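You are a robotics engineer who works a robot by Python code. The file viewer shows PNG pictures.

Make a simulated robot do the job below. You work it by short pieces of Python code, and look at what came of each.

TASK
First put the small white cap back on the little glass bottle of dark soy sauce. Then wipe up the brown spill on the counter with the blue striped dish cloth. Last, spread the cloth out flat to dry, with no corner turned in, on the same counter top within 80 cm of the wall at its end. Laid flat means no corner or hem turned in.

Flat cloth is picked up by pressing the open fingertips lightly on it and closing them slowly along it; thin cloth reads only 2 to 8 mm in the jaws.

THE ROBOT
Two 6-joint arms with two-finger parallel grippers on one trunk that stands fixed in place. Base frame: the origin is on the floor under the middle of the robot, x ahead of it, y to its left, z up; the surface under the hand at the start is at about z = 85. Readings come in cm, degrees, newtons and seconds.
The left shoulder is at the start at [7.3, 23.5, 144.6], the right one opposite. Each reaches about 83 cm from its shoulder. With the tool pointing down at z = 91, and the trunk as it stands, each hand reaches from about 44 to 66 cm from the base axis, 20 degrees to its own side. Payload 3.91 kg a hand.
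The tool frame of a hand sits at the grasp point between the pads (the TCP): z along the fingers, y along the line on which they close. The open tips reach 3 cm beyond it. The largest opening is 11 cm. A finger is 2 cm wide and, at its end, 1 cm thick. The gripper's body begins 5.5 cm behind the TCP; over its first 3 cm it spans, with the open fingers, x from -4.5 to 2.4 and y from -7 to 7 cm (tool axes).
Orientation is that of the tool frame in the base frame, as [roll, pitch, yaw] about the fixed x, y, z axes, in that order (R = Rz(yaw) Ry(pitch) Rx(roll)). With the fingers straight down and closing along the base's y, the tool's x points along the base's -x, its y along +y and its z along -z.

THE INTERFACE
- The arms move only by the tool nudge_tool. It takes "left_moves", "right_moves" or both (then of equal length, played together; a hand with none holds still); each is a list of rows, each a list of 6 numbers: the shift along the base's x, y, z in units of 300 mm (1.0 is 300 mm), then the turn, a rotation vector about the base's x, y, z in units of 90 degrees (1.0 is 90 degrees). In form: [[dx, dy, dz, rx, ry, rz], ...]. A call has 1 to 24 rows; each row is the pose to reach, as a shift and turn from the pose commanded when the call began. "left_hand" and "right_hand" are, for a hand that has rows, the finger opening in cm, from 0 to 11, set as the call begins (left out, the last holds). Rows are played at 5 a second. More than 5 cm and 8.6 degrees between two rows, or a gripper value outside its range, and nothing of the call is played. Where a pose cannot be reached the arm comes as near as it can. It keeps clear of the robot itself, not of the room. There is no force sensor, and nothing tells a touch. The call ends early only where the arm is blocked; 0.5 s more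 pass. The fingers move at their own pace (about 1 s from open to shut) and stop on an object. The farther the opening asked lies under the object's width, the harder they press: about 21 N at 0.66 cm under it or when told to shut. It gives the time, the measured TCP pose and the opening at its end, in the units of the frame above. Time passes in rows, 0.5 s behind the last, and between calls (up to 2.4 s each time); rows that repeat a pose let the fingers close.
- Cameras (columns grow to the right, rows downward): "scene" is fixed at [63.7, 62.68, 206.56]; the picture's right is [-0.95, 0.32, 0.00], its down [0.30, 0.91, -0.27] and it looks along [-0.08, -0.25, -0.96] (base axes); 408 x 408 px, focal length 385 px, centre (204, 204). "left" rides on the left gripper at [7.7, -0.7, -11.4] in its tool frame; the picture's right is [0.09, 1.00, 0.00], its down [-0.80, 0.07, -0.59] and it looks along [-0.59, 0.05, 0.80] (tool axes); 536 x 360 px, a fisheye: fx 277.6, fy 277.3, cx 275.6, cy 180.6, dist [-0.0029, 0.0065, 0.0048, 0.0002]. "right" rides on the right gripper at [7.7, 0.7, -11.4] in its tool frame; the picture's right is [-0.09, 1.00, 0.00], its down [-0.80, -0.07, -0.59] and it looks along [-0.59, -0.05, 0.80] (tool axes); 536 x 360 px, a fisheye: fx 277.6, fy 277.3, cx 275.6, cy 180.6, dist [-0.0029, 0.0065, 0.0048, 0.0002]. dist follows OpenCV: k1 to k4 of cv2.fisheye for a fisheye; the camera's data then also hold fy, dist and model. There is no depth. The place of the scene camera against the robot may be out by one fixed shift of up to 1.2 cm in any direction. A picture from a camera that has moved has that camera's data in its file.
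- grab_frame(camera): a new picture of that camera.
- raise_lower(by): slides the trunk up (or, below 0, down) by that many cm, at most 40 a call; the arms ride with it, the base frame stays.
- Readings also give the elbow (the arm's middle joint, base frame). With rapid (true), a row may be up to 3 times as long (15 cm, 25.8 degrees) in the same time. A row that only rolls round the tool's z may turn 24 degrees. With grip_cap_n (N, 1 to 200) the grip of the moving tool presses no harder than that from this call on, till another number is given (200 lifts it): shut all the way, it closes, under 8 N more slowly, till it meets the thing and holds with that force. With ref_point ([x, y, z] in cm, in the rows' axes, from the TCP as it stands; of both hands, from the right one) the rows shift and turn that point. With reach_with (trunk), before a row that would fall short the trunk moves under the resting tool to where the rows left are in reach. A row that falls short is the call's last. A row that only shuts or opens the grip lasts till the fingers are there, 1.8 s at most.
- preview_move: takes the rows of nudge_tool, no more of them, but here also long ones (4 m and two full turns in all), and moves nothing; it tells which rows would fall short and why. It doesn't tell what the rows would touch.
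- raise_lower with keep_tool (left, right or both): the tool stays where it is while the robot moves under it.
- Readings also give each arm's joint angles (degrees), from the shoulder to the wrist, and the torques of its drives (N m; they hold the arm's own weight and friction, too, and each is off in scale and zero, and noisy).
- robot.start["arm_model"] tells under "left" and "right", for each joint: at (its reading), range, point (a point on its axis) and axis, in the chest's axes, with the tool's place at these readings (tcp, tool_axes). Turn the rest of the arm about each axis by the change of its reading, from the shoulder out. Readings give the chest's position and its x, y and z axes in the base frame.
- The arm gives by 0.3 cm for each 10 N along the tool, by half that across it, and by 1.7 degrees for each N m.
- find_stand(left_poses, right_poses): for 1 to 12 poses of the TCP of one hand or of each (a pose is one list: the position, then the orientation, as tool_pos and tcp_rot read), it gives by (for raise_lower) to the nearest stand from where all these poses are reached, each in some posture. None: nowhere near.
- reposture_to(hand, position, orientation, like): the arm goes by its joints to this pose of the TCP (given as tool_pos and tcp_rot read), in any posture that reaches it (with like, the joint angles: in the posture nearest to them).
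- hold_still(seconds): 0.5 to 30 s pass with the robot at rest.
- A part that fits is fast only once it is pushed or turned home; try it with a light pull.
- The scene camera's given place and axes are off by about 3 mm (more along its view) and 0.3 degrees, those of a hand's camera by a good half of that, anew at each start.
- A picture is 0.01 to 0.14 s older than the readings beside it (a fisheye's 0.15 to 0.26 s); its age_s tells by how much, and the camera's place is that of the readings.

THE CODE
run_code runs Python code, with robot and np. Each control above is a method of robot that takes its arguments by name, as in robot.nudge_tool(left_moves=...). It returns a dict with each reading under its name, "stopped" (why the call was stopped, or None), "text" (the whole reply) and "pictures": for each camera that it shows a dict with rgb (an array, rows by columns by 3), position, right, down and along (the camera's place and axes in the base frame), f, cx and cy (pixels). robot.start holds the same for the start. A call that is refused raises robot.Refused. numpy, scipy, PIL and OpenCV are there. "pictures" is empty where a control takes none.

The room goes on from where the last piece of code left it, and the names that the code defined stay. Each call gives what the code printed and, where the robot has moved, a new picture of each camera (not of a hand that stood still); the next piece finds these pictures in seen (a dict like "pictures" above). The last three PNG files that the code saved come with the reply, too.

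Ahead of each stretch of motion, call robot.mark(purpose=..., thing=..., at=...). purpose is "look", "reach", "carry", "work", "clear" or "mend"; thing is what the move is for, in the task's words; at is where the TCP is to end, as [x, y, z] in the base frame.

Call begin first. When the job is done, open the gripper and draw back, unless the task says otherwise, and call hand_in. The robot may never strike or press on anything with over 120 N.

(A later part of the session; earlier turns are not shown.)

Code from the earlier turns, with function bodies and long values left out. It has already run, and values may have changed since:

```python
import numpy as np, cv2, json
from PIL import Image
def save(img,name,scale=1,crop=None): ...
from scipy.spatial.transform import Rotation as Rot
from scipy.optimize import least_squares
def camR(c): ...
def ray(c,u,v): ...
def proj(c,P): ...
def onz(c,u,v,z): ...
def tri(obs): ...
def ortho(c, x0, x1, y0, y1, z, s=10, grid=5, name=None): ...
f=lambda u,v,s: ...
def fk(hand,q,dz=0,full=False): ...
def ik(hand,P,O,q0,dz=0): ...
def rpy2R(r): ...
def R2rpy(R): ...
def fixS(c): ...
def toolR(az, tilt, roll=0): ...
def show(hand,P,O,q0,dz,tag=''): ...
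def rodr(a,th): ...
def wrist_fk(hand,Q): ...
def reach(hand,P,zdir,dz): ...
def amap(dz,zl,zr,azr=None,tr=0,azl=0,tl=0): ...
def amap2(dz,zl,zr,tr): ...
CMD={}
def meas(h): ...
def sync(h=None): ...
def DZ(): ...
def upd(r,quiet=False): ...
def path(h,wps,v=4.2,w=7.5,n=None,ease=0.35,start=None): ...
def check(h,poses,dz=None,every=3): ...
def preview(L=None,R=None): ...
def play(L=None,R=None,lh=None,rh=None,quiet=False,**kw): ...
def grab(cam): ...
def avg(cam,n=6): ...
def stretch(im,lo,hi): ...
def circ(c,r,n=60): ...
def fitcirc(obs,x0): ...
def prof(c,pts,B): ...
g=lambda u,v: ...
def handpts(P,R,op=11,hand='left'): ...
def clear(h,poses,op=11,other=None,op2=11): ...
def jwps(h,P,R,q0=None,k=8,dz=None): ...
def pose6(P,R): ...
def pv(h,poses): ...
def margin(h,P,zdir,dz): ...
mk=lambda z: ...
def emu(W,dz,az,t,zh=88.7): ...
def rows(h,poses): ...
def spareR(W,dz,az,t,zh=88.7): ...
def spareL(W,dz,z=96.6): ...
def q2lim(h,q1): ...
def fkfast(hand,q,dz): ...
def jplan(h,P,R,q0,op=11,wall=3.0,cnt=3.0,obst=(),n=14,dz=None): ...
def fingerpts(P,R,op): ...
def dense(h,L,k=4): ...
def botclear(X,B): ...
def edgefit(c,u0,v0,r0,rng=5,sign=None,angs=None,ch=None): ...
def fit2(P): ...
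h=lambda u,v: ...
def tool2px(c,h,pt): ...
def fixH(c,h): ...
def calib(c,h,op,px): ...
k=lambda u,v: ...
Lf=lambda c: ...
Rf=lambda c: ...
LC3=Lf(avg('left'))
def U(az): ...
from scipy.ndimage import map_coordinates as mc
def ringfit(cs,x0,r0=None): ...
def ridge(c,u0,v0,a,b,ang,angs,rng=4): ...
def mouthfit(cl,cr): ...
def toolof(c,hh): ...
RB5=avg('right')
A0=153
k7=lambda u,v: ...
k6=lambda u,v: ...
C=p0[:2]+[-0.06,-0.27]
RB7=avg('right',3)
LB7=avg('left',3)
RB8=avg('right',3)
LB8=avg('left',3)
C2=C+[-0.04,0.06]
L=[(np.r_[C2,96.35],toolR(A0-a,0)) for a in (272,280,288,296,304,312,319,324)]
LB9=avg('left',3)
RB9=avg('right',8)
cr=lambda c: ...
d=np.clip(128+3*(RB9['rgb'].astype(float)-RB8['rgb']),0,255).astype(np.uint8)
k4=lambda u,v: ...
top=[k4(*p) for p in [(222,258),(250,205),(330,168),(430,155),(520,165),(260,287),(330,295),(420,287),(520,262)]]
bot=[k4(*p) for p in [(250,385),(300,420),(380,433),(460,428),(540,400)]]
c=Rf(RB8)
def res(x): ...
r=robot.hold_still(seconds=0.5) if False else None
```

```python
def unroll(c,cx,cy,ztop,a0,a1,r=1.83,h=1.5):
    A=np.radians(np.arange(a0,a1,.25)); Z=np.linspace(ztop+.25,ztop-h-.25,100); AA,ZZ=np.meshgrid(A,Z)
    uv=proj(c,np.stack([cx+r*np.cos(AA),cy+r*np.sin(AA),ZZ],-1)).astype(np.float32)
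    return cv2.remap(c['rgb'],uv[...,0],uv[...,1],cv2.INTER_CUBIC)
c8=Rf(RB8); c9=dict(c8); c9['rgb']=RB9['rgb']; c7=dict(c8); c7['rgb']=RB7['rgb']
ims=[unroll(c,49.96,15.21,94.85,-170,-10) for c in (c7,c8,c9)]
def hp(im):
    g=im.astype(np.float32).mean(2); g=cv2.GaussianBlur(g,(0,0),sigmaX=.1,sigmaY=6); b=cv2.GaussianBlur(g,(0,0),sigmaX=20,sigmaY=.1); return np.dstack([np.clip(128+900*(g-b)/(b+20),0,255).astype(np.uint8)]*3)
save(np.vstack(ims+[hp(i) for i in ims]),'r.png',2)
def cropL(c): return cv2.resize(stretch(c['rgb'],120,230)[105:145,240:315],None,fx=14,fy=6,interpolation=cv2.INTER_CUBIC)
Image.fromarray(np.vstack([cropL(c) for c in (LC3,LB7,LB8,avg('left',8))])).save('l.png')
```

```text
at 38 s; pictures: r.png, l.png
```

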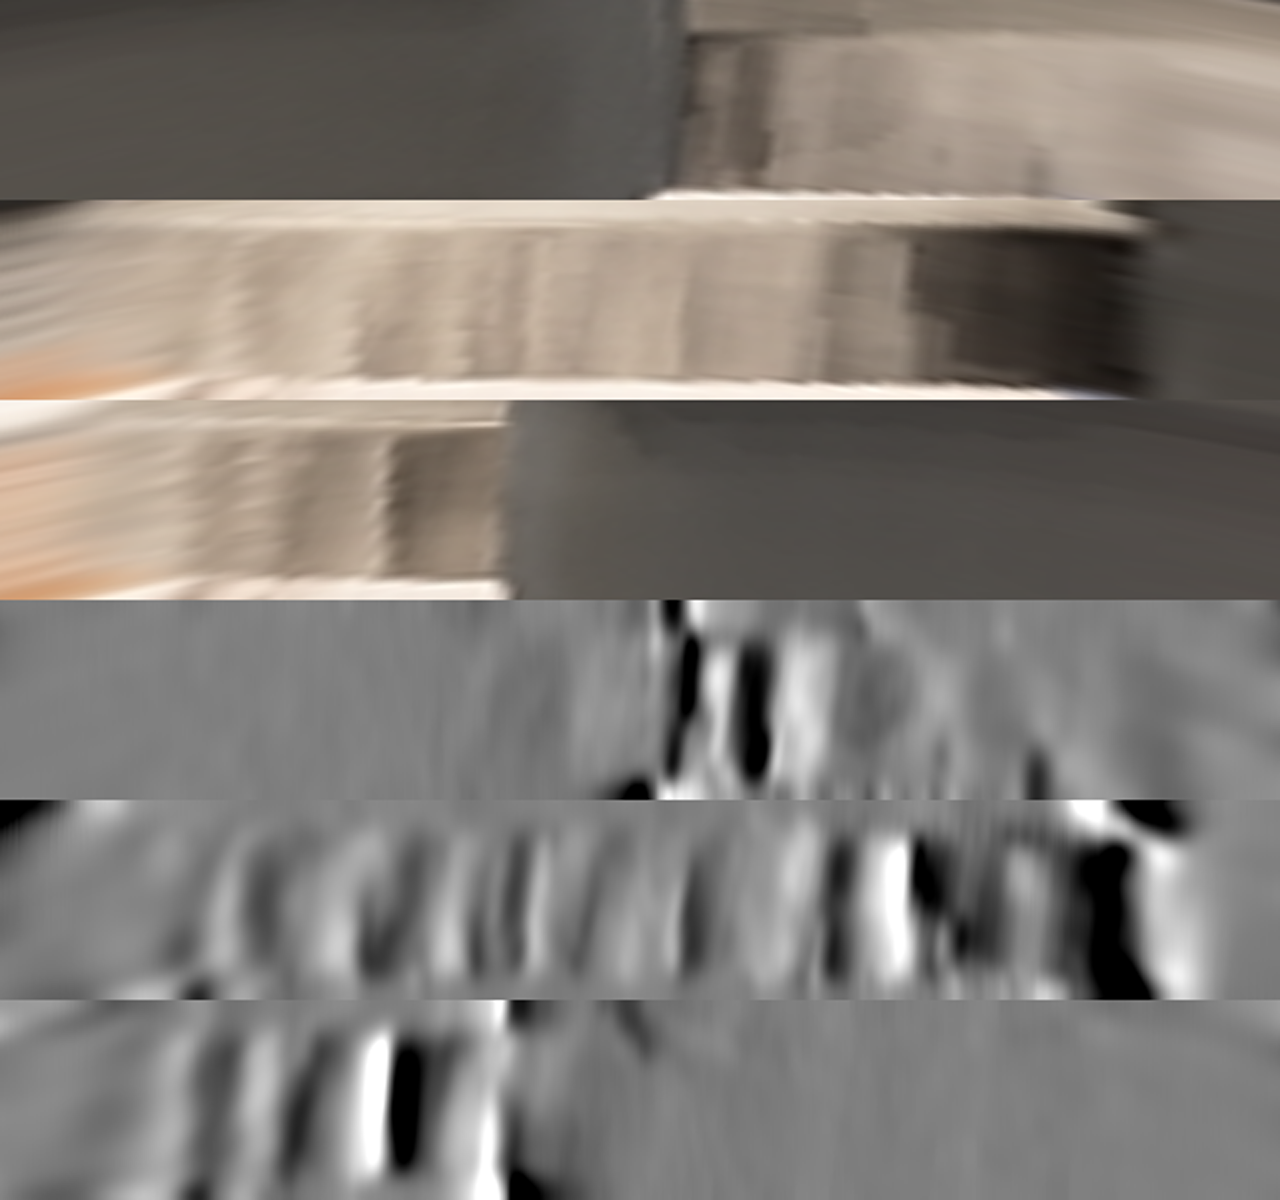

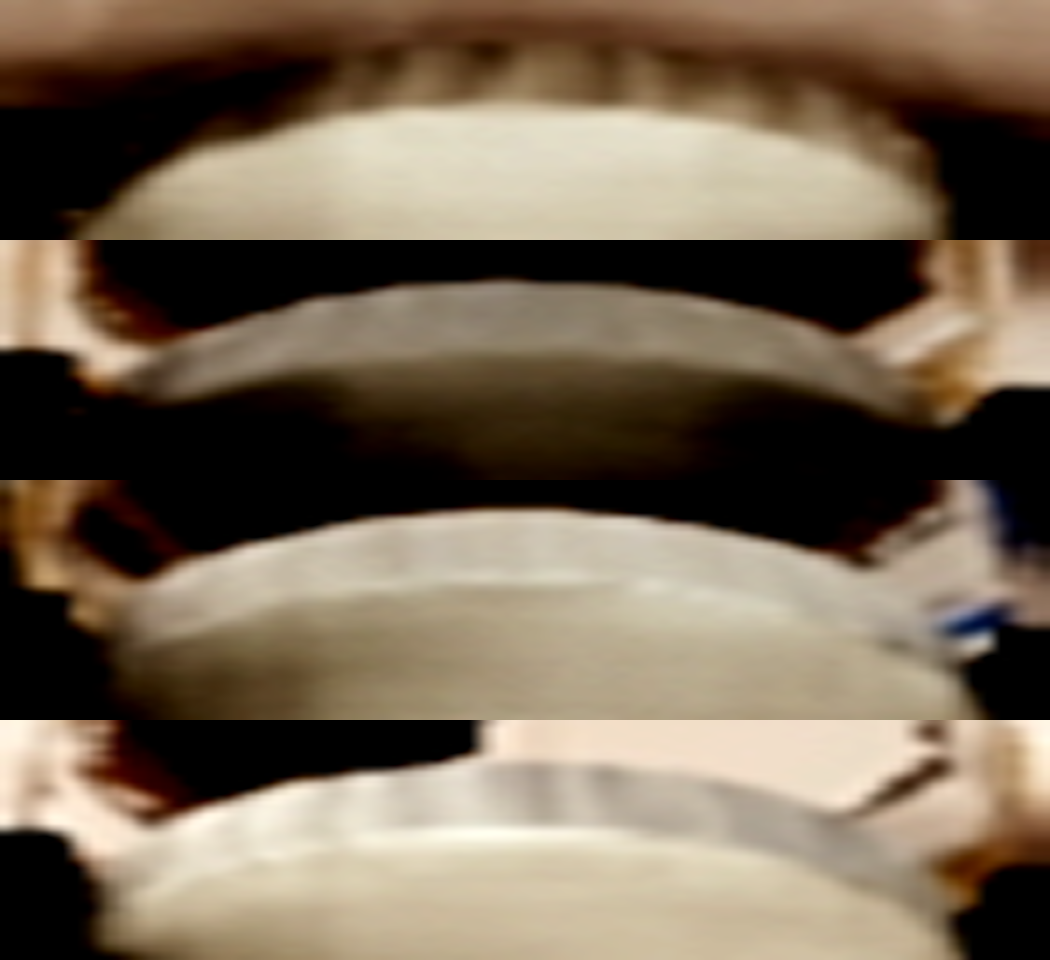

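```python
robot.mark(purpose='work',thing='small white cap (try it with a light pull)',at=[49.75,14.7,96.65])
Rs=CMD['left'][1]
play(L=[(np.r_[C2,96.5],Rs),(np.r_[C2,96.67],Rs)])
RB10=avg('right',6); LB10=avg('left',4)
d=np.clip(128+3*(RB10['rgb'].astype(float)-RB9['rgb']),0,255).astype(np.uint8)
cr=lambda im:cv2.resize(im[20:220,200:340],None,fx=3.2,fy=3.2,interpolation=cv2.INTER_CUBIC)
Image.fromarray(np.hstack([cr(RB9['rgb']),cr(RB10['rgb']),cr(d)])).save('r.png')
```

```text
t 38.6 stopped None dz -5.0
  left [49.69, 14.92, 96.47] [-179.6, 0.2, 8.6] open 3.67 q [20.3, -8.6, 0.0, 90.5, -8.0, -110.3, -166.4] tau [14.82, -2.5, 0.1, 6.6, 0.4, 0.52, 0.11]
  right [49.69, 13.64, 89.59] [-179.6, -77.4, 86.7] open 5.27 q [31.6, -13.9, 0.0, 25.7, 80.3, -63.3, 59.2] tau [11.23, -4.4, 0.73, 3.57, -0.04, -0.46, -0.06]
at 39 s; pictures: scene, r.png
```

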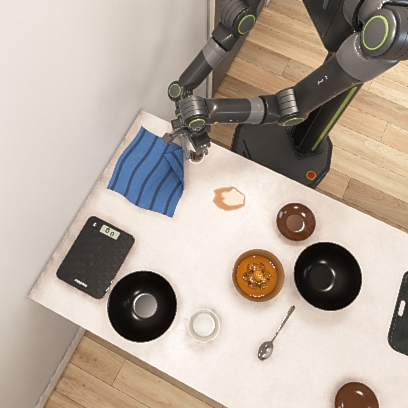

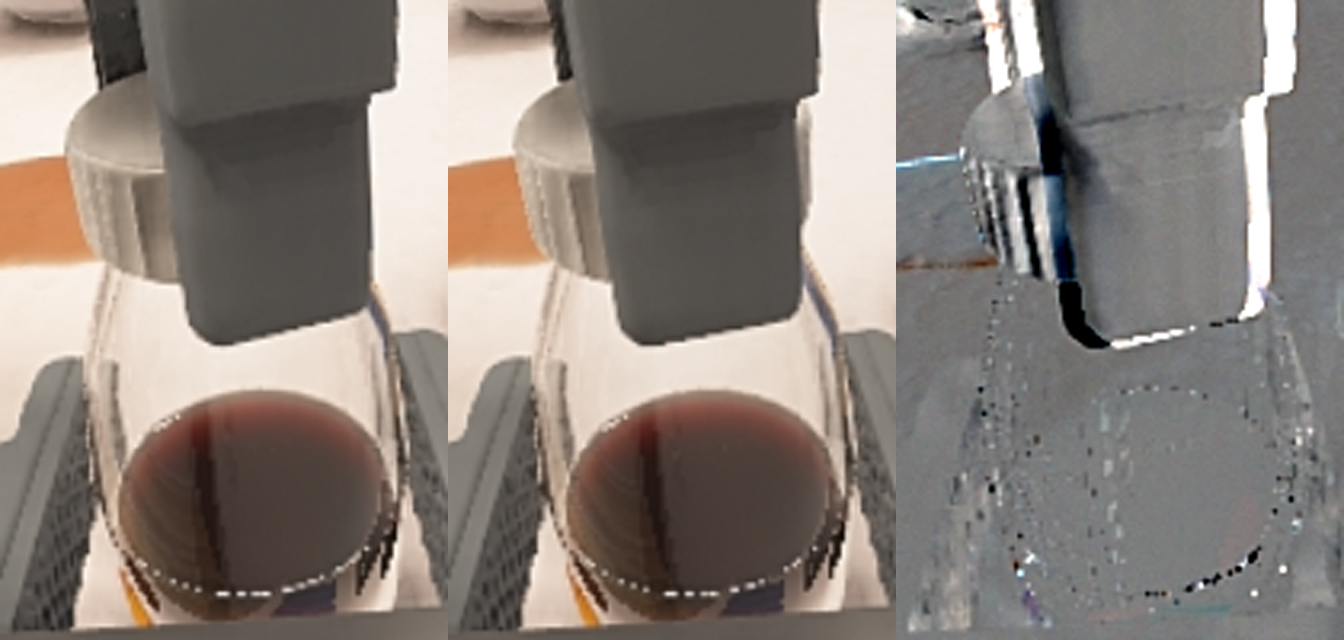

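```python
robot.mark(purpose='work',thing='small white cap (grip anew and screw on)',at=[49.75,14.8,96.55])
a0=A0-324; zc=96.55
L=[(np.r_[C2,zc],toolR(a0,0))]*3+[(np.r_[C2,zc],toolR(a0+a,0)) for a in (8,26,48,70,92,114,136,158,180,202,224,244,257,262)]
play(L=L,lh=5.0,quiet=True)
a1=a0+262
play(L=[CMD['left']],lh=0)
RB11=avg('right',3)
L=[(np.r_[C2,zc],toolR(a1-a,0)) for a in (5,15,30,45,60,75,90,105,118,128,134)]
play(L=L)
RB12=avg('right',3)
Image.fromarray(np.hstack([cr(RB11['rgb']),cr(RB12['rgb'])])).save('r.png')
```

```text
t 43.4 stopped None dz -5.0
  left [49.85, 14.9, 96.48] [179.7, -0.1, -88.9] open 3.64 q [20.3, -8.5, 0.0, 90.5, -7.7, -110.2, 96.2] tau [12.53, -0.95, 0.32, 5.07, -0.21, 0.07, 0.09]
  right [49.58, 13.71, 89.35] [-179.6, -77.4, 86.6] open 5.27 q [31.7, -13.9, 0.0, 25.4, 80.2, -63.0, 59.2] tau [13.42, -4.81, 0.8, 4.91, 0.65, -0.66, -0.06]
t 46.0 stopped None dz -5.0
  left [49.86, 14.89, 96.48] [-179.9, 0.0, 136.8] open 3.65 q [20.2, -8.5, 0.0, 90.6, -7.6, -110.0, -38.0] tau [12.75, -2.48, 0.14, 4.95, 0.15, 0.43, 0.11]
  right [49.57, 13.65, 89.35] [-179.4, -77.4, 86.3] open 5.27 q [31.7, -13.8, 0.0, 25.3, 80.5, -63.2, 59.0] tau [13.62, -5.75, 0.66, 4.86, 0.53, -0.87, -0.1]
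at 46 s; pictures: scene, left, r.png
```

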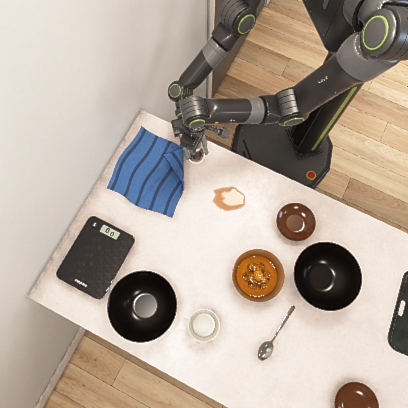

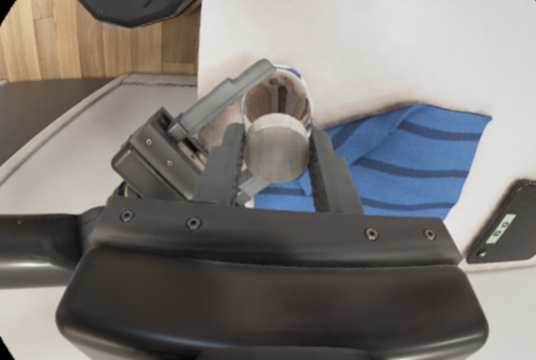

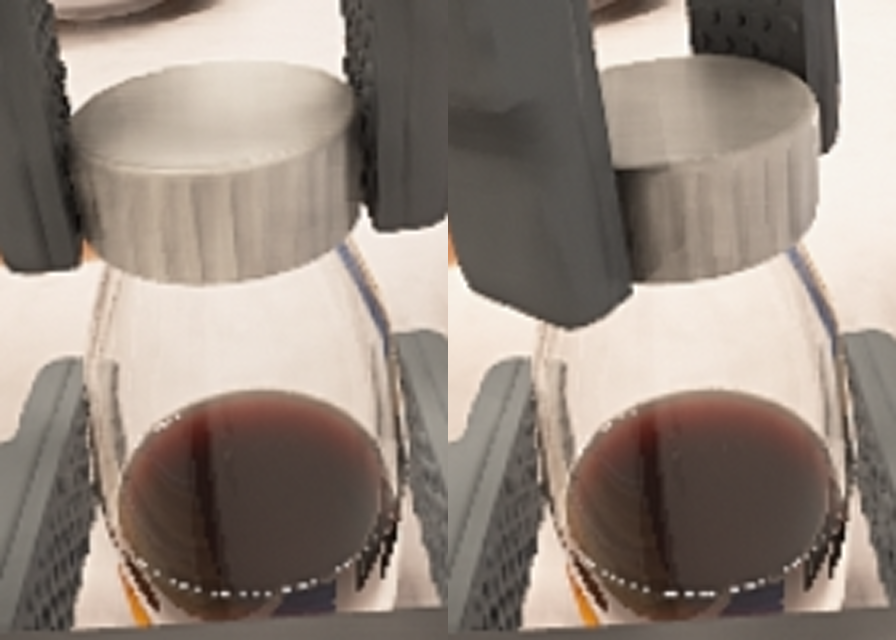

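```python
robot.mark(purpose='work',thing='small white cap (press it home)',at=[49.85,14.9,95.9])
Rs=CMD['left'][1]
play(L=[(np.r_[C2,z],Rs) for z in (96.4,96.15,95.95,95.85,95.85)])
RB13=avg('right',4)
d=np.clip(128+3*(RB13['rgb'].astype(float)-RB12['rgb']),0,255).astype(np.uint8)
Image.fromarray(np.hstack([cr(RB12['rgb']),cr(RB13['rgb']),cr(d)])).save('r.png')
```

```text
t 47.1 stopped None dz -4.9
  left [49.86, 14.88, 96.46] [-179.8, 0.0, 137.0] open 3.65 q [20.3, -8.5, 0.0, 90.3, -7.6, -109.8, -37.9] tau [9.33, -2.0, 0.29, 1.3, 0.35, 1.19, 0.1]
  right [49.56, 13.64, 89.34] [-179.9, -77.3, 86.8] open 5.27 q [32.1, -13.8, 0.0, 24.6, 80.8, -62.9, 58.6] tau [14.12, -6.85, 0.65, 4.95, 0.79, -1.87, -0.07]
at 47 s; pictures: scene, r.png
```

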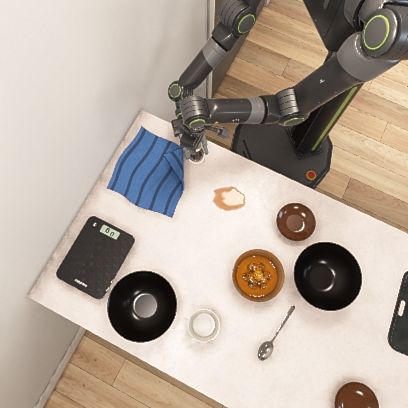

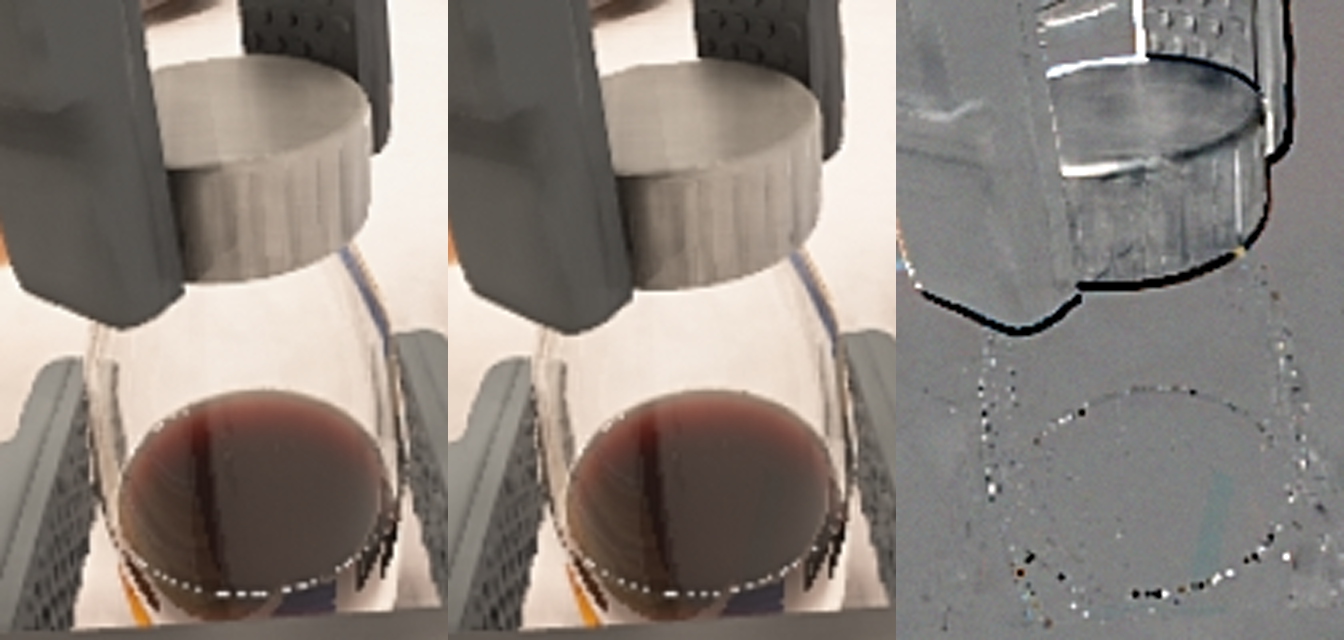

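```python
C3=C2+[-0.12,0]
play(L=[(np.r_[C3,z],Rs) for z in (95.65,95.45,95.35,95.35)])
RB14=avg('right',4)
d=np.clip(128+3*(RB14['rgb'].astype(float)-RB13['rgb']),0,255).astype(np.uint8)
Image.fromarray(np.hstack([cr(RB13['rgb']),cr(RB14['rgb']),cr(d)])).save('r.png')
def capedge(c):
    g=c['rgb'].astype(float).mean(2); out=[]
    for u in (262,270,280,290):
        vv=np.arange(90,120,.05); pr=np.mean([mc(g,[vv,np.full_like(vv,u+k)],order=3) for k in (-1,0,1)],0); out.append(round(float(vv[np.gradient(pr).argmax()]),2))
    return out
for n,c in (('7',RB7),('8',RB8),('11',RB11),('12',RB12),('13',RB13),('14',RB14)): print(n,capedge(c))
```

```text
t 48.0 stopped None dz -4.9
  left [49.8, 14.95, 96.3] [180.0, 0.4, 136.9] open 3.66 q [20.2, -8.5, 0.0, 90.0, -7.4, -109.1, -37.9] tau [6.13, -1.52, 0.13, -0.29, 0.22, 1.15, 0.14]
  right [49.55, 13.64, 89.34] [179.8, -77.2, 87.2] open 5.27 q [32.2, -13.8, 0.0, 24.3, 80.8, -62.8, 58.5] tau [13.66, -6.93, 0.77, 5.9, 0.81, -1.87, 0.05]
7 [119.95, 115.4, 108.65, 105.65]
8 [108.4, 107.95, 106.6, 104.3]
11 [109.3, 108.05, 106.65, 104.4]
12 [108.25, 108.05, 106.65, 104.5]
13 [110.45, 110.45, 109.35, 106.7]
14 [110.5, 110.45, 109.4, 106.7]
at 48 s; pictures: scene, r.png
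```

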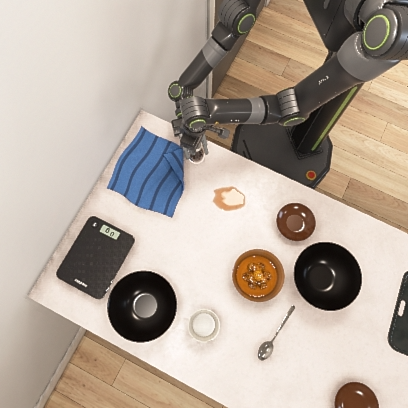

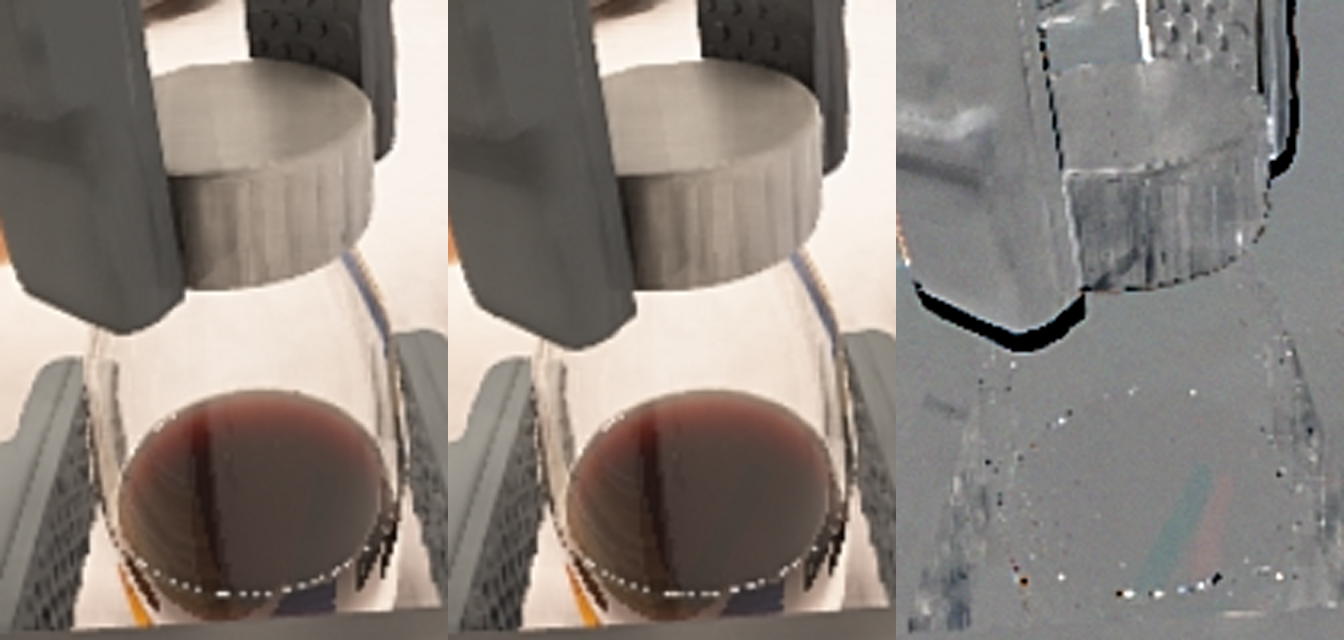

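```python
robot.mark(purpose='work',thing='small white cap (try it with a light pull)',at=[49.8,14.9,96.7])
play(L=[(np.r_[C2,z],Rs) for z in (95.8,96.3,96.65,96.9,96.9,96.9)])
RB15=avg('right',4)
d=np.clip(128+3*(RB15['rgb'].astype(float)-RB14['rgb']),0,255).astype(np.uint8)
Image.fromarray(np.hstack([cr(RB14['rgb']),cr(RB15['rgb']),cr(d)])).save('r.png'); print(capedge(RB15))
```

```text
t 49.3 stopped None dz -5.0
  left [49.85, 14.89, 96.95] [-179.9, 0.2, 137.1] open 3.65 q [20.4, -8.5, 0.0, 91.2, -7.5, -110.6, -37.8] tau [12.5, -2.62, 0.24, 4.84, -0.06, 0.13, 0.1]
  right [49.56, 13.64, 89.35] [-179.1, -77.4, 86.3] open 5.27 q [31.6, -13.9, 0.0, 25.6, 80.2, -63.2, 59.3] tau [13.54, -4.74, 0.55, 4.73, 0.65, -0.71, -0.1]
[96.35, 96.25, 94.8, 92.6]
at 49 s; pictures: scene, left, r.png
```

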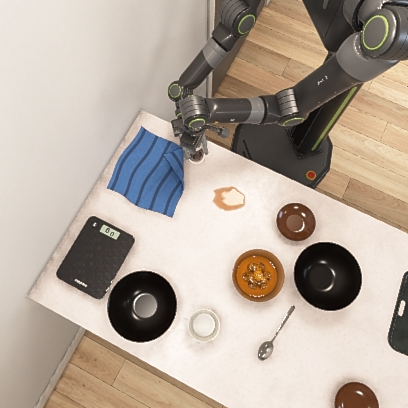

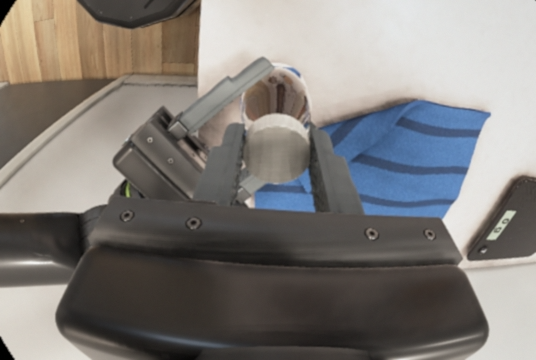

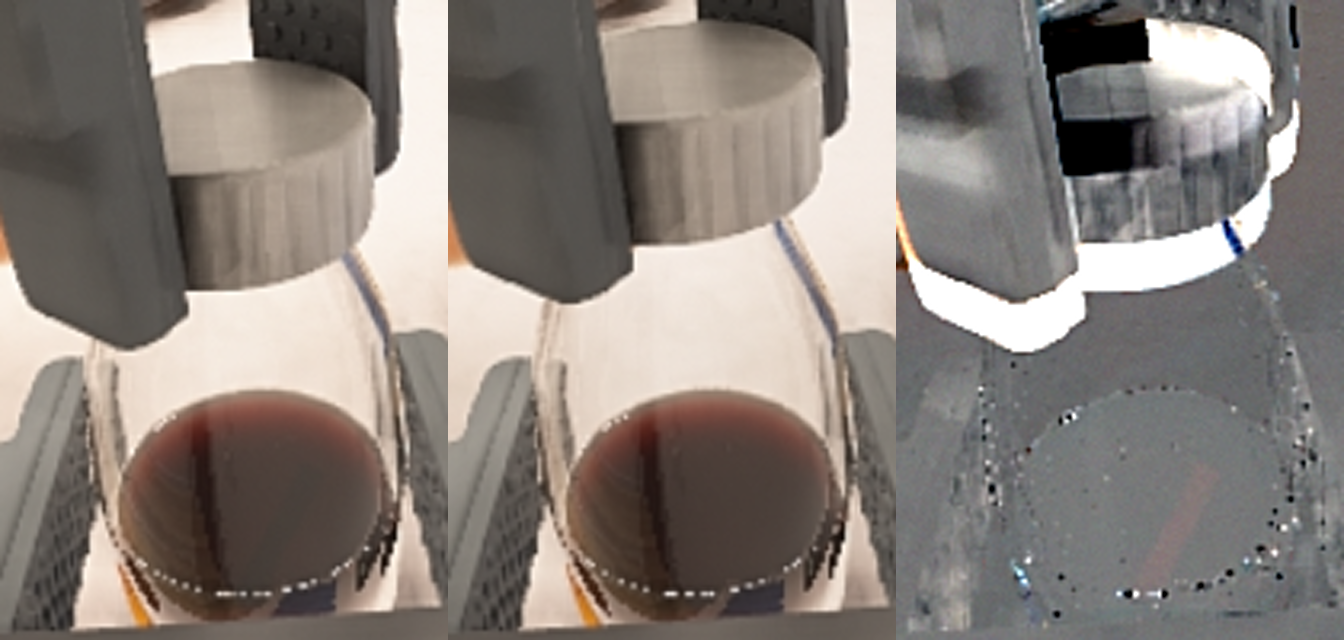

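```python
robot.mark(purpose='mend',thing='small white cap (press it home again)',at=[49.8,14.9,96.3])
play(L=[(np.r_[C3,z],Rs) for z in (96.6,96.3,96.0,95.7,95.55,95.55,95.55)])
RB16=avg('right',3); print(capedge(RB16))
play(L=[(np.r_[C2,z],Rs) for z in (95.9,96.2,96.36,96.36,96.36)])
RB17=avg('right',3); print(capedge(RB17))
d=np.clip(128+3*(RB17['rgb'].astype(float)-RB16['rgb']),0,255).astype(np.uint8)
Image.fromarray(np.hstack([cr(RB16['rgb']),cr(RB17['rgb']),cr(d)])).save('r.png')
```

```text
t 50.8 stopped None dz -5.0
  left [49.65, 14.98, 96.3] [-180.0, 0.1, 136.9] open 3.65 q [19.9, -8.5, 0.0, 90.5, -7.5, -109.3, -37.9] tau [7.27, -1.86, 0.18, 0.35, 0.25, 0.66, 0.08]
  right [49.53, 13.63, 89.34] [179.7, -77.2, 87.3] open 5.27 q [32.0, -13.8, 0.0, 24.7, 80.6, -63.0, 58.6] tau [13.46, -6.85, 0.38, 5.18, 0.71, -1.54, 0.02]
[109.4, 109.1, 106.7, 104.5]
t 51.9 stopped None dz -4.9
  left [49.71, 14.84, 96.36] [-179.9, -0.1, 137.0] open 3.65 q [20.1, -8.5, 0.0, 90.5, -7.6, -109.7, -37.8] tau [12.24, -2.95, 0.21, 5.25, 0.09, 0.48, 0.07]
  right [49.68, 13.56, 89.49] [-178.8, -77.5, 85.8] open 5.27 q [31.7, -13.8, 0.0, 25.4, 80.3, -63.1, 59.3] tau [12.38, -6.51, 0.61, 4.87, 0.42, -0.89, -0.21]
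[109.4, 108.95, 106.7, 104.5]
at 52 s; pictures: scene, left, r.png
```

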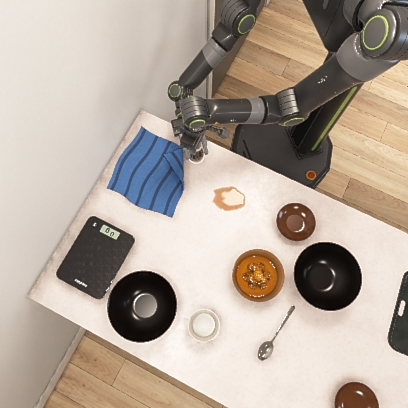

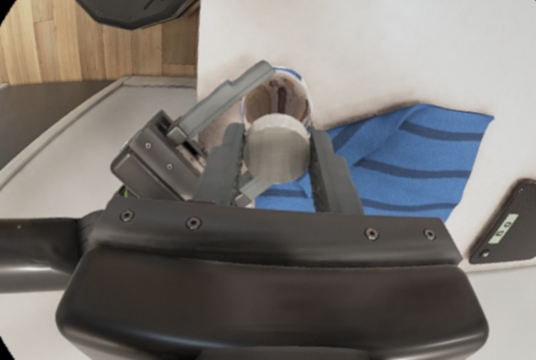

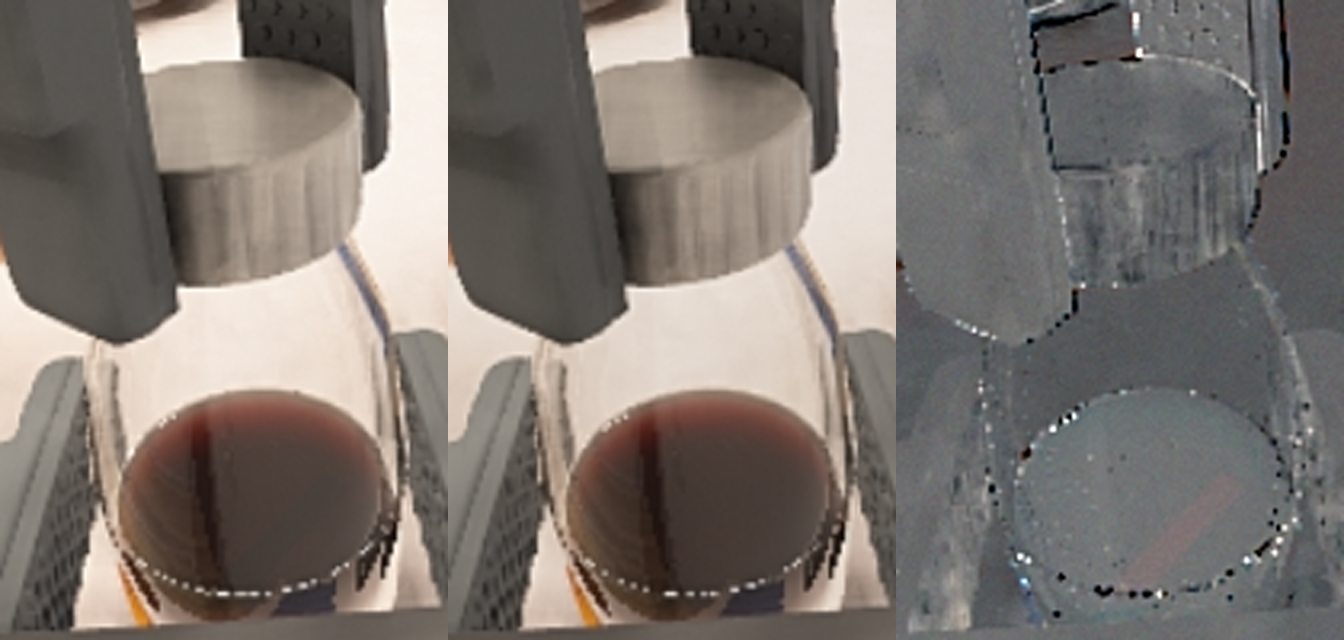

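```python
cref=Rf(RB5)
pr=ridge(RB5,266.5,60,34.5,14,-5,np.arange(0,360,5))
def resm(x): return np.array([np.linalg.norm(onz(cref,u,v,94.44)[:2]-x[:2])-x[2] for u,v in pr])
rm=least_squares(resm,[49.6,15.3,1.45],loss='soft_l1',f_scale=.02); print('mouth',rm.x.round(3),len(pr))
def cappts(x,kind,angs):
    Rt=Rot.from_rotvec([x[3],x[4],0]).as_matrix(); a=np.radians(angs); r=x[5]
    z={'top':0,'bot':-x[6]}[kind]; return np.stack([r*np.cos(a),r*np.sin(a),np.full(len(a),z)],1)@Rt.T+x[:3]
def snap(g,uv,nrm,rng=3.0):
    out=[]
    for p,n in zip(uv,nrm):
        t=np.arange(-rng,rng,.05); tg=np.array([-n[1],n[0]])
        prf=np.mean([mc(g,[p[1]+t*n[1]+k*tg[1],p[0]+t*n[0]+k*tg[0]],order=3) for k in (-.7,0,.7)],0); gr=np.abs(np.gradient(prf)); k=gr.argmax()
        out.append((p+t[k]*n,gr[k]*20,5<k<len(t)-6))
    return out
def fitcap(c,top,bot,x0=(49.65,15.3,94.85),free_tilt=False,rh=(1.80,1.5),draw=None):
    g=cv2.GaussianBlur(c['rgb'].astype(np.float32).mean(2),(0,0),.4); x=np.r_[x0,0,0,rh]
    for it in range(3):
        E=[]
        for kind,angs in (('top',top),('bot',bot)):
            angs=np.array(angs,float); uv=proj(cref,cappts(x,kind,angs)); tg=proj(cref,cappts(x,kind,angs+1))-uv; tg/=np.linalg.norm(tg,axis=1)[:,None]; nr=np.stack([tg[:,1],-tg[:,0]],1)
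            E+=[(kind,a,p,n) for a,n,(p,s,ok) in zip(angs,nr,snap(g,uv,nr,4 if it==0 else 2)) if ok and s>3]
        def res(y):
            xx=np.r_[y[:5],rh]; return np.r_[[ (proj(cref,cappts(xx,k,[a]))[0]-p)@n for k,a,p,n in E],y[3:5]*(10 if free_tilt else 1000)]
        r=least_squares(res,x[:5],loss='soft_l1',f_scale=.3); x=np.r_[r.x,rh]
    if draw is not None:
        im=cv2.resize(c['rgb'][25:125,205:330],None,fx=4,fy=4,interpolation=cv2.INTER_CUBIC)
        for k,a,p,n in E: cv2.circle(im,(int((p[0]-205+.5)*4),int((p[1]-25+.5)*4)),1,(255,0,0),-1)
        draw.append(im)
    return np.r_[(x[:2]-rm.x[:2])*10,x[2]*10-944.4,np.degrees(x[3:5])].round(2),len(E),np.median(np.abs(r.fun)).round(2)
D=[]; ar=np.arange
print('11',fitcap(RB11,np.r_[ar(30,150,6),ar(-160,-20,8)],ar(-150,-30,5),draw=D))
print('8 ',fitcap(RB8,np.r_[ar(55,185,6),ar(-175,-50,8)],ar(-165,-50,5),draw=D))
for n,c in (('12',RB12),('13',RB13),('14',RB14),('16',RB16),('17',RB17)): print(n,fitcap(c,np.r_[ar(-10,125,6),ar(-100,-10,8)],ar(-100,-10,4),draw=D))
print('7 ',fitcap(RB7,np.r_[ar(-10,85,6),ar(-75,-10,8)],ar(-75,-10,4),draw=D))
Image.fromarray(np.vstack([np.hstack(D[:3]),np.hstack(D[3:6])])).save('r.png')
```

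```text
mouth [49.634 15.29   1.481] 46
11 (array([ 0.07, -5.33,  5.25,  0.01,  0.  ]), 62, np.float64(0.29))
8  (array([-0.42, -4.83,  5.22,  0.  , -0.  ]), 53, np.float64(0.2))
12 (array([ 1.47, -4.64,  5.63, -0.01, -0.  ]), 41, np.float64(0.38))
13 (array([2.66, 4.25, 1.57, 0.  , 0.  ]), 34, np.float64(0.28))
14 (array([ 3.1 ,  8.  ,  0.27, -0.  ,  0.  ]), 35, np.float64(0.42))
16 (array([-0.12, -6.6 ,  6.  , -0.  , -0.  ]), 57, np.float64(0.24))
17 (array([ 0.01, -6.81,  6.17, -0.  , -0.  ]), 56, np.float64(0.16))
7  (array([ 3.59, 11.83, -2.08,  0.  ,  0.  ]), 35, np.float64(0.64))
at 52 s; pictures: r.png
```

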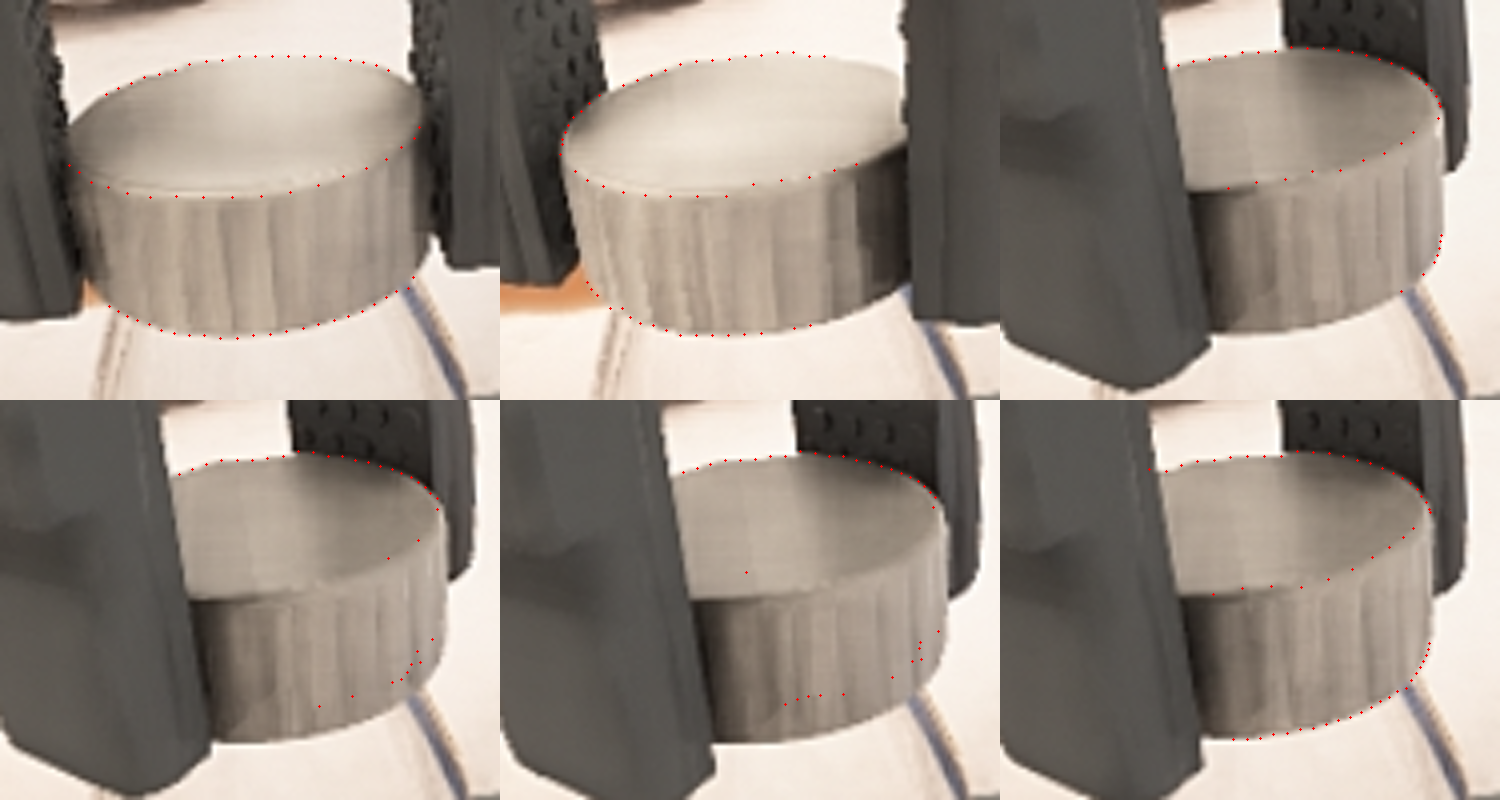

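```python
A11=(np.r_[ar(30,150,6),ar(-160,-20,8)],ar(-150,-30,5))
for rh in ((1.84,1.5),(1.88,1.5),(1.88,1.56),(1.88,1.62),(1.92,1.62)):
    print(rh,fitcap(RB11,*A11,rh=rh,x0=(49.65,15.1,94.85)))
rh=(1.88,1.6); D=[]
print('11',fitcap(RB11,*A11,rh=rh,draw=D,x0=(49.65,15.2,94.85)))
print('8 ',fitcap(RB8,np.r_[ar(55,185,6),ar(-175,-50,8)],ar(-165,-50,5),draw=D,rh=rh,x0=(49.6,15.2,94.85)))
for n,c,x in (('12',RB12,49.75),('13',RB13,49.8),('14',RB14,49.8),('16',RB16,49.62),('17',RB17,49.62)): print(n,fitcap(c,np.r_[ar(-10,125,6),ar(-100,-50,8)],ar(-100,-5,4),draw=D,rh=rh,x0=(x,15.15,94.82)))
print('7 ',fitcap(RB7,np.r_[ar(-10,85,6),ar(-75,-50,8)],ar(-75,-5,4),draw=D,rh=rh,x0=(49.7,15.15,94.82)))
Image.fromarray(np.vstack([np.hstack(D[:3]),np.hstack(D[3:6])])).save('r.png')
```

```text
(1.84, 1.5) (array([ 0.08, -3.89,  4.64,  0.  ,  0.  ]), 62, np.float64(0.2))
(1.88, 1.5) (array([ 0.09, -2.46,  4.03, -0.  ,  0.  ]), 62, np.float64(0.16))
(1.88, 1.56) (array([ 0.04, -0.85,  3.4 ,  0.01,  0.  ]), 62, np.float64(0.28))
(1.88, 1.62) (array([ 0.07,  0.73,  2.81,  0.01, -0.  ]), 61, np.float64(0.4))
(1.92, 1.62) (array([ 0.01,  2.18,  2.17,  0.01, -0.  ]), 62, np.float64(0.3))
11 (array([ 0.03,  0.19,  3.01,  0.01, -0.  ]), 62, np.float64(0.39))
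8  (array([-0.57,  0.51,  3.04,  0.  , -0.  ]), 57, np.float64(0.29))
12 (array([ 1.24, -1.1 ,  4.12, -0.01, -0.  ]), 53, np.float64(0.2))
13 (array([ 1.36, -1.78,  3.57, -0.  , -0.  ]), 53, np.float64(0.2))
14 (array([ 1.41, -1.83,  3.53, -0.  , -0.  ]), 54, np.float64(0.2))
16 (array([ 0.08, -0.63,  3.54, -0.  , -0.  ]), 54, np.float64(0.2))
17 (array([ 0.2 , -0.91,  3.77, -0.  , -0.  ]), 53, np.float64(0.19))
7  (array([ 0.35, -0.77,  3.02, -0.  , -0.  ]), 37, np.float64(0.19))
at 52 s; pictures: r.png
```

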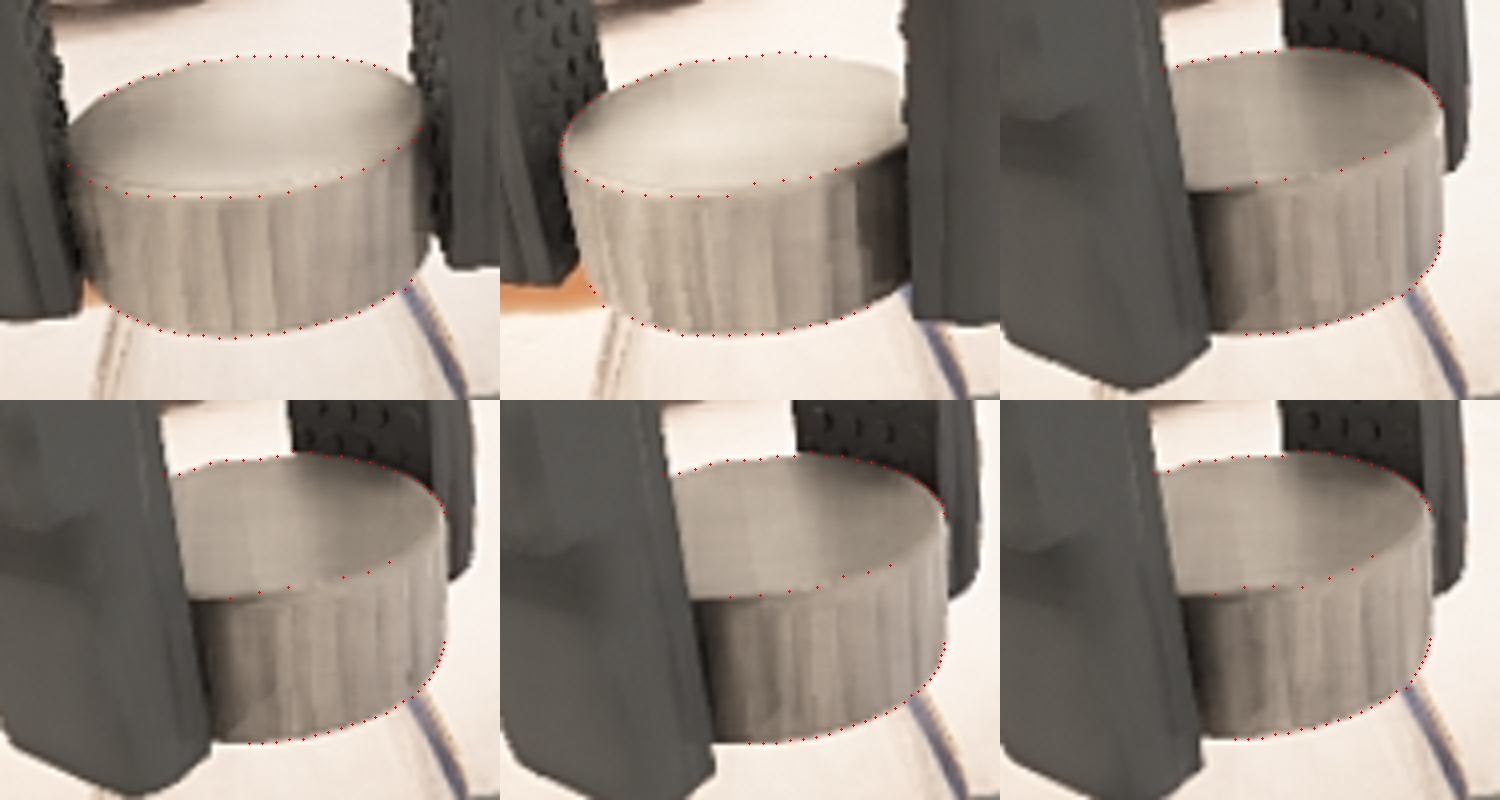

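```python
robot.mark(purpose='work',thing='small white cap (try it with a light pull)',at=[49.75,14.85,96.6])
play(L=[(np.r_[C2,z],Rs) for z in (96.5,96.6,96.6,96.6)])
RB18=avg('right',3); print(capedge(RB18))
d=np.clip(128+3*(RB18['rgb'].astype(float)-RB17['rgb']),0,255).astype(np.uint8)
Image.fromarray(np.hstack([cr(RB17['rgb']),cr(RB18['rgb']),cr(d)])).save('r.png')
```

```text
t 52.8 stopped None dz -4.9
  left [49.81, 14.92, 96.34] [-179.9, 0.0, 137.1] open 3.65 q [20.0, -8.6, 0.0, 90.6, -7.8, -109.8, -37.9] tau [14.99, -2.99, 0.16, 5.93, 0.3, 0.36, 0.1]
  right [49.72, 13.71, 89.63] [-178.9, -77.5, 86.0] open 5.27 q [31.6, -13.8, 0.0, 25.6, 80.4, -63.3, 59.3] tau [12.13, -4.78, 0.64, 3.39, 0.14, -0.56, -0.21]
[109.4, 108.45, 106.7, 104.45]
at 53 s; pictures: scene, r.png
```

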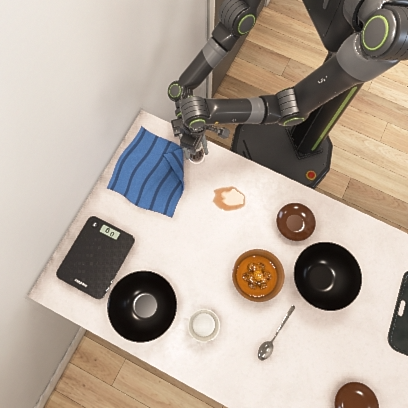

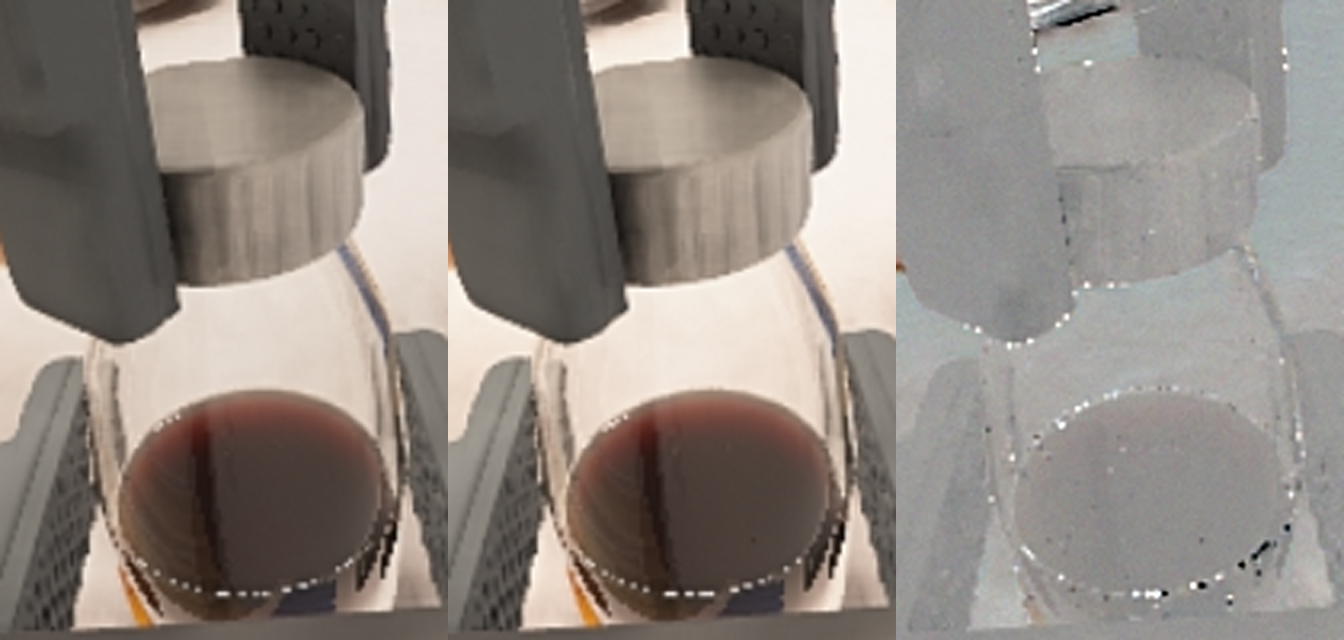

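```python
robot.mark(purpose='work',thing='small white cap (check whether it tightens)',at=[49.75,14.85,96.25])
a2=a1-134; C4=C2+[-0.08,0.04]
play(L=[(np.r_[C4,96.25],toolR(a2-a,0)) for a in (0,7,14,21,21,21)])
RB19=avg('right',4); print(capedge(RB19))
print(fitcap(RB18,np.r_[ar(-10,125,6),ar(-100,-50,8)],ar(-100,-5,4),rh=rh,x0=(49.62,15.15,94.82)),fitcap(RB19,np.r_[ar(-10,105,6),ar(-110,-50,8)],ar(-110,-5,4),rh=rh,x0=(49.62,15.15,94.82)))
def un(c): cc=dict(cref); cc['rgb']=c['rgb']; return unroll(cc,49.64,15.24,94.79,-170,-10,r=1.88,h=1.6)
ims=[un(c) for c in (RB18,RB19)]
save(np.vstack(ims+[hp(i) for i in ims]),'u.png',2)
d=np.clip(128+3*(RB19['rgb'].astype(float)-RB18['rgb']),0,255).astype(np.uint8)
Image.fromarray(np.hstack([cr(RB18['rgb']),cr(RB19['rgb']),cr(d)])).save('r.png')
```

```text
t 54.1 stopped None dz -4.9
  left [49.72, 15.0, 96.36] [-179.9, 0.1, 115.7] open 3.67 q [20.0, -8.5, 0.0, 90.5, -7.5, -109.6, -59.2] tau [10.99, -2.55, 0.16, 4.69, 0.01, 0.17, 0.01]
  right [49.52, 13.63, 89.39] [179.7, -77.3, 87.2] open 5.27 q [31.5, -13.9, 0.0, 25.6, 80.3, -63.0, 59.0] tau [12.26, -4.29, 0.78, 3.62, 0.27, -0.76, -0.06]
[109.4, 108.65, 106.75, 104.45]
(array([ 0.19, -0.89,  3.79, -0.  , -0.  ]), 54, np.float64(0.19)) (array([ 0.35, -0.1 ,  3.24, -0.  , -0.  ]), 52, np.float64(0.25))
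at 54 s; pictures: scene, left, u.png, r.png
```

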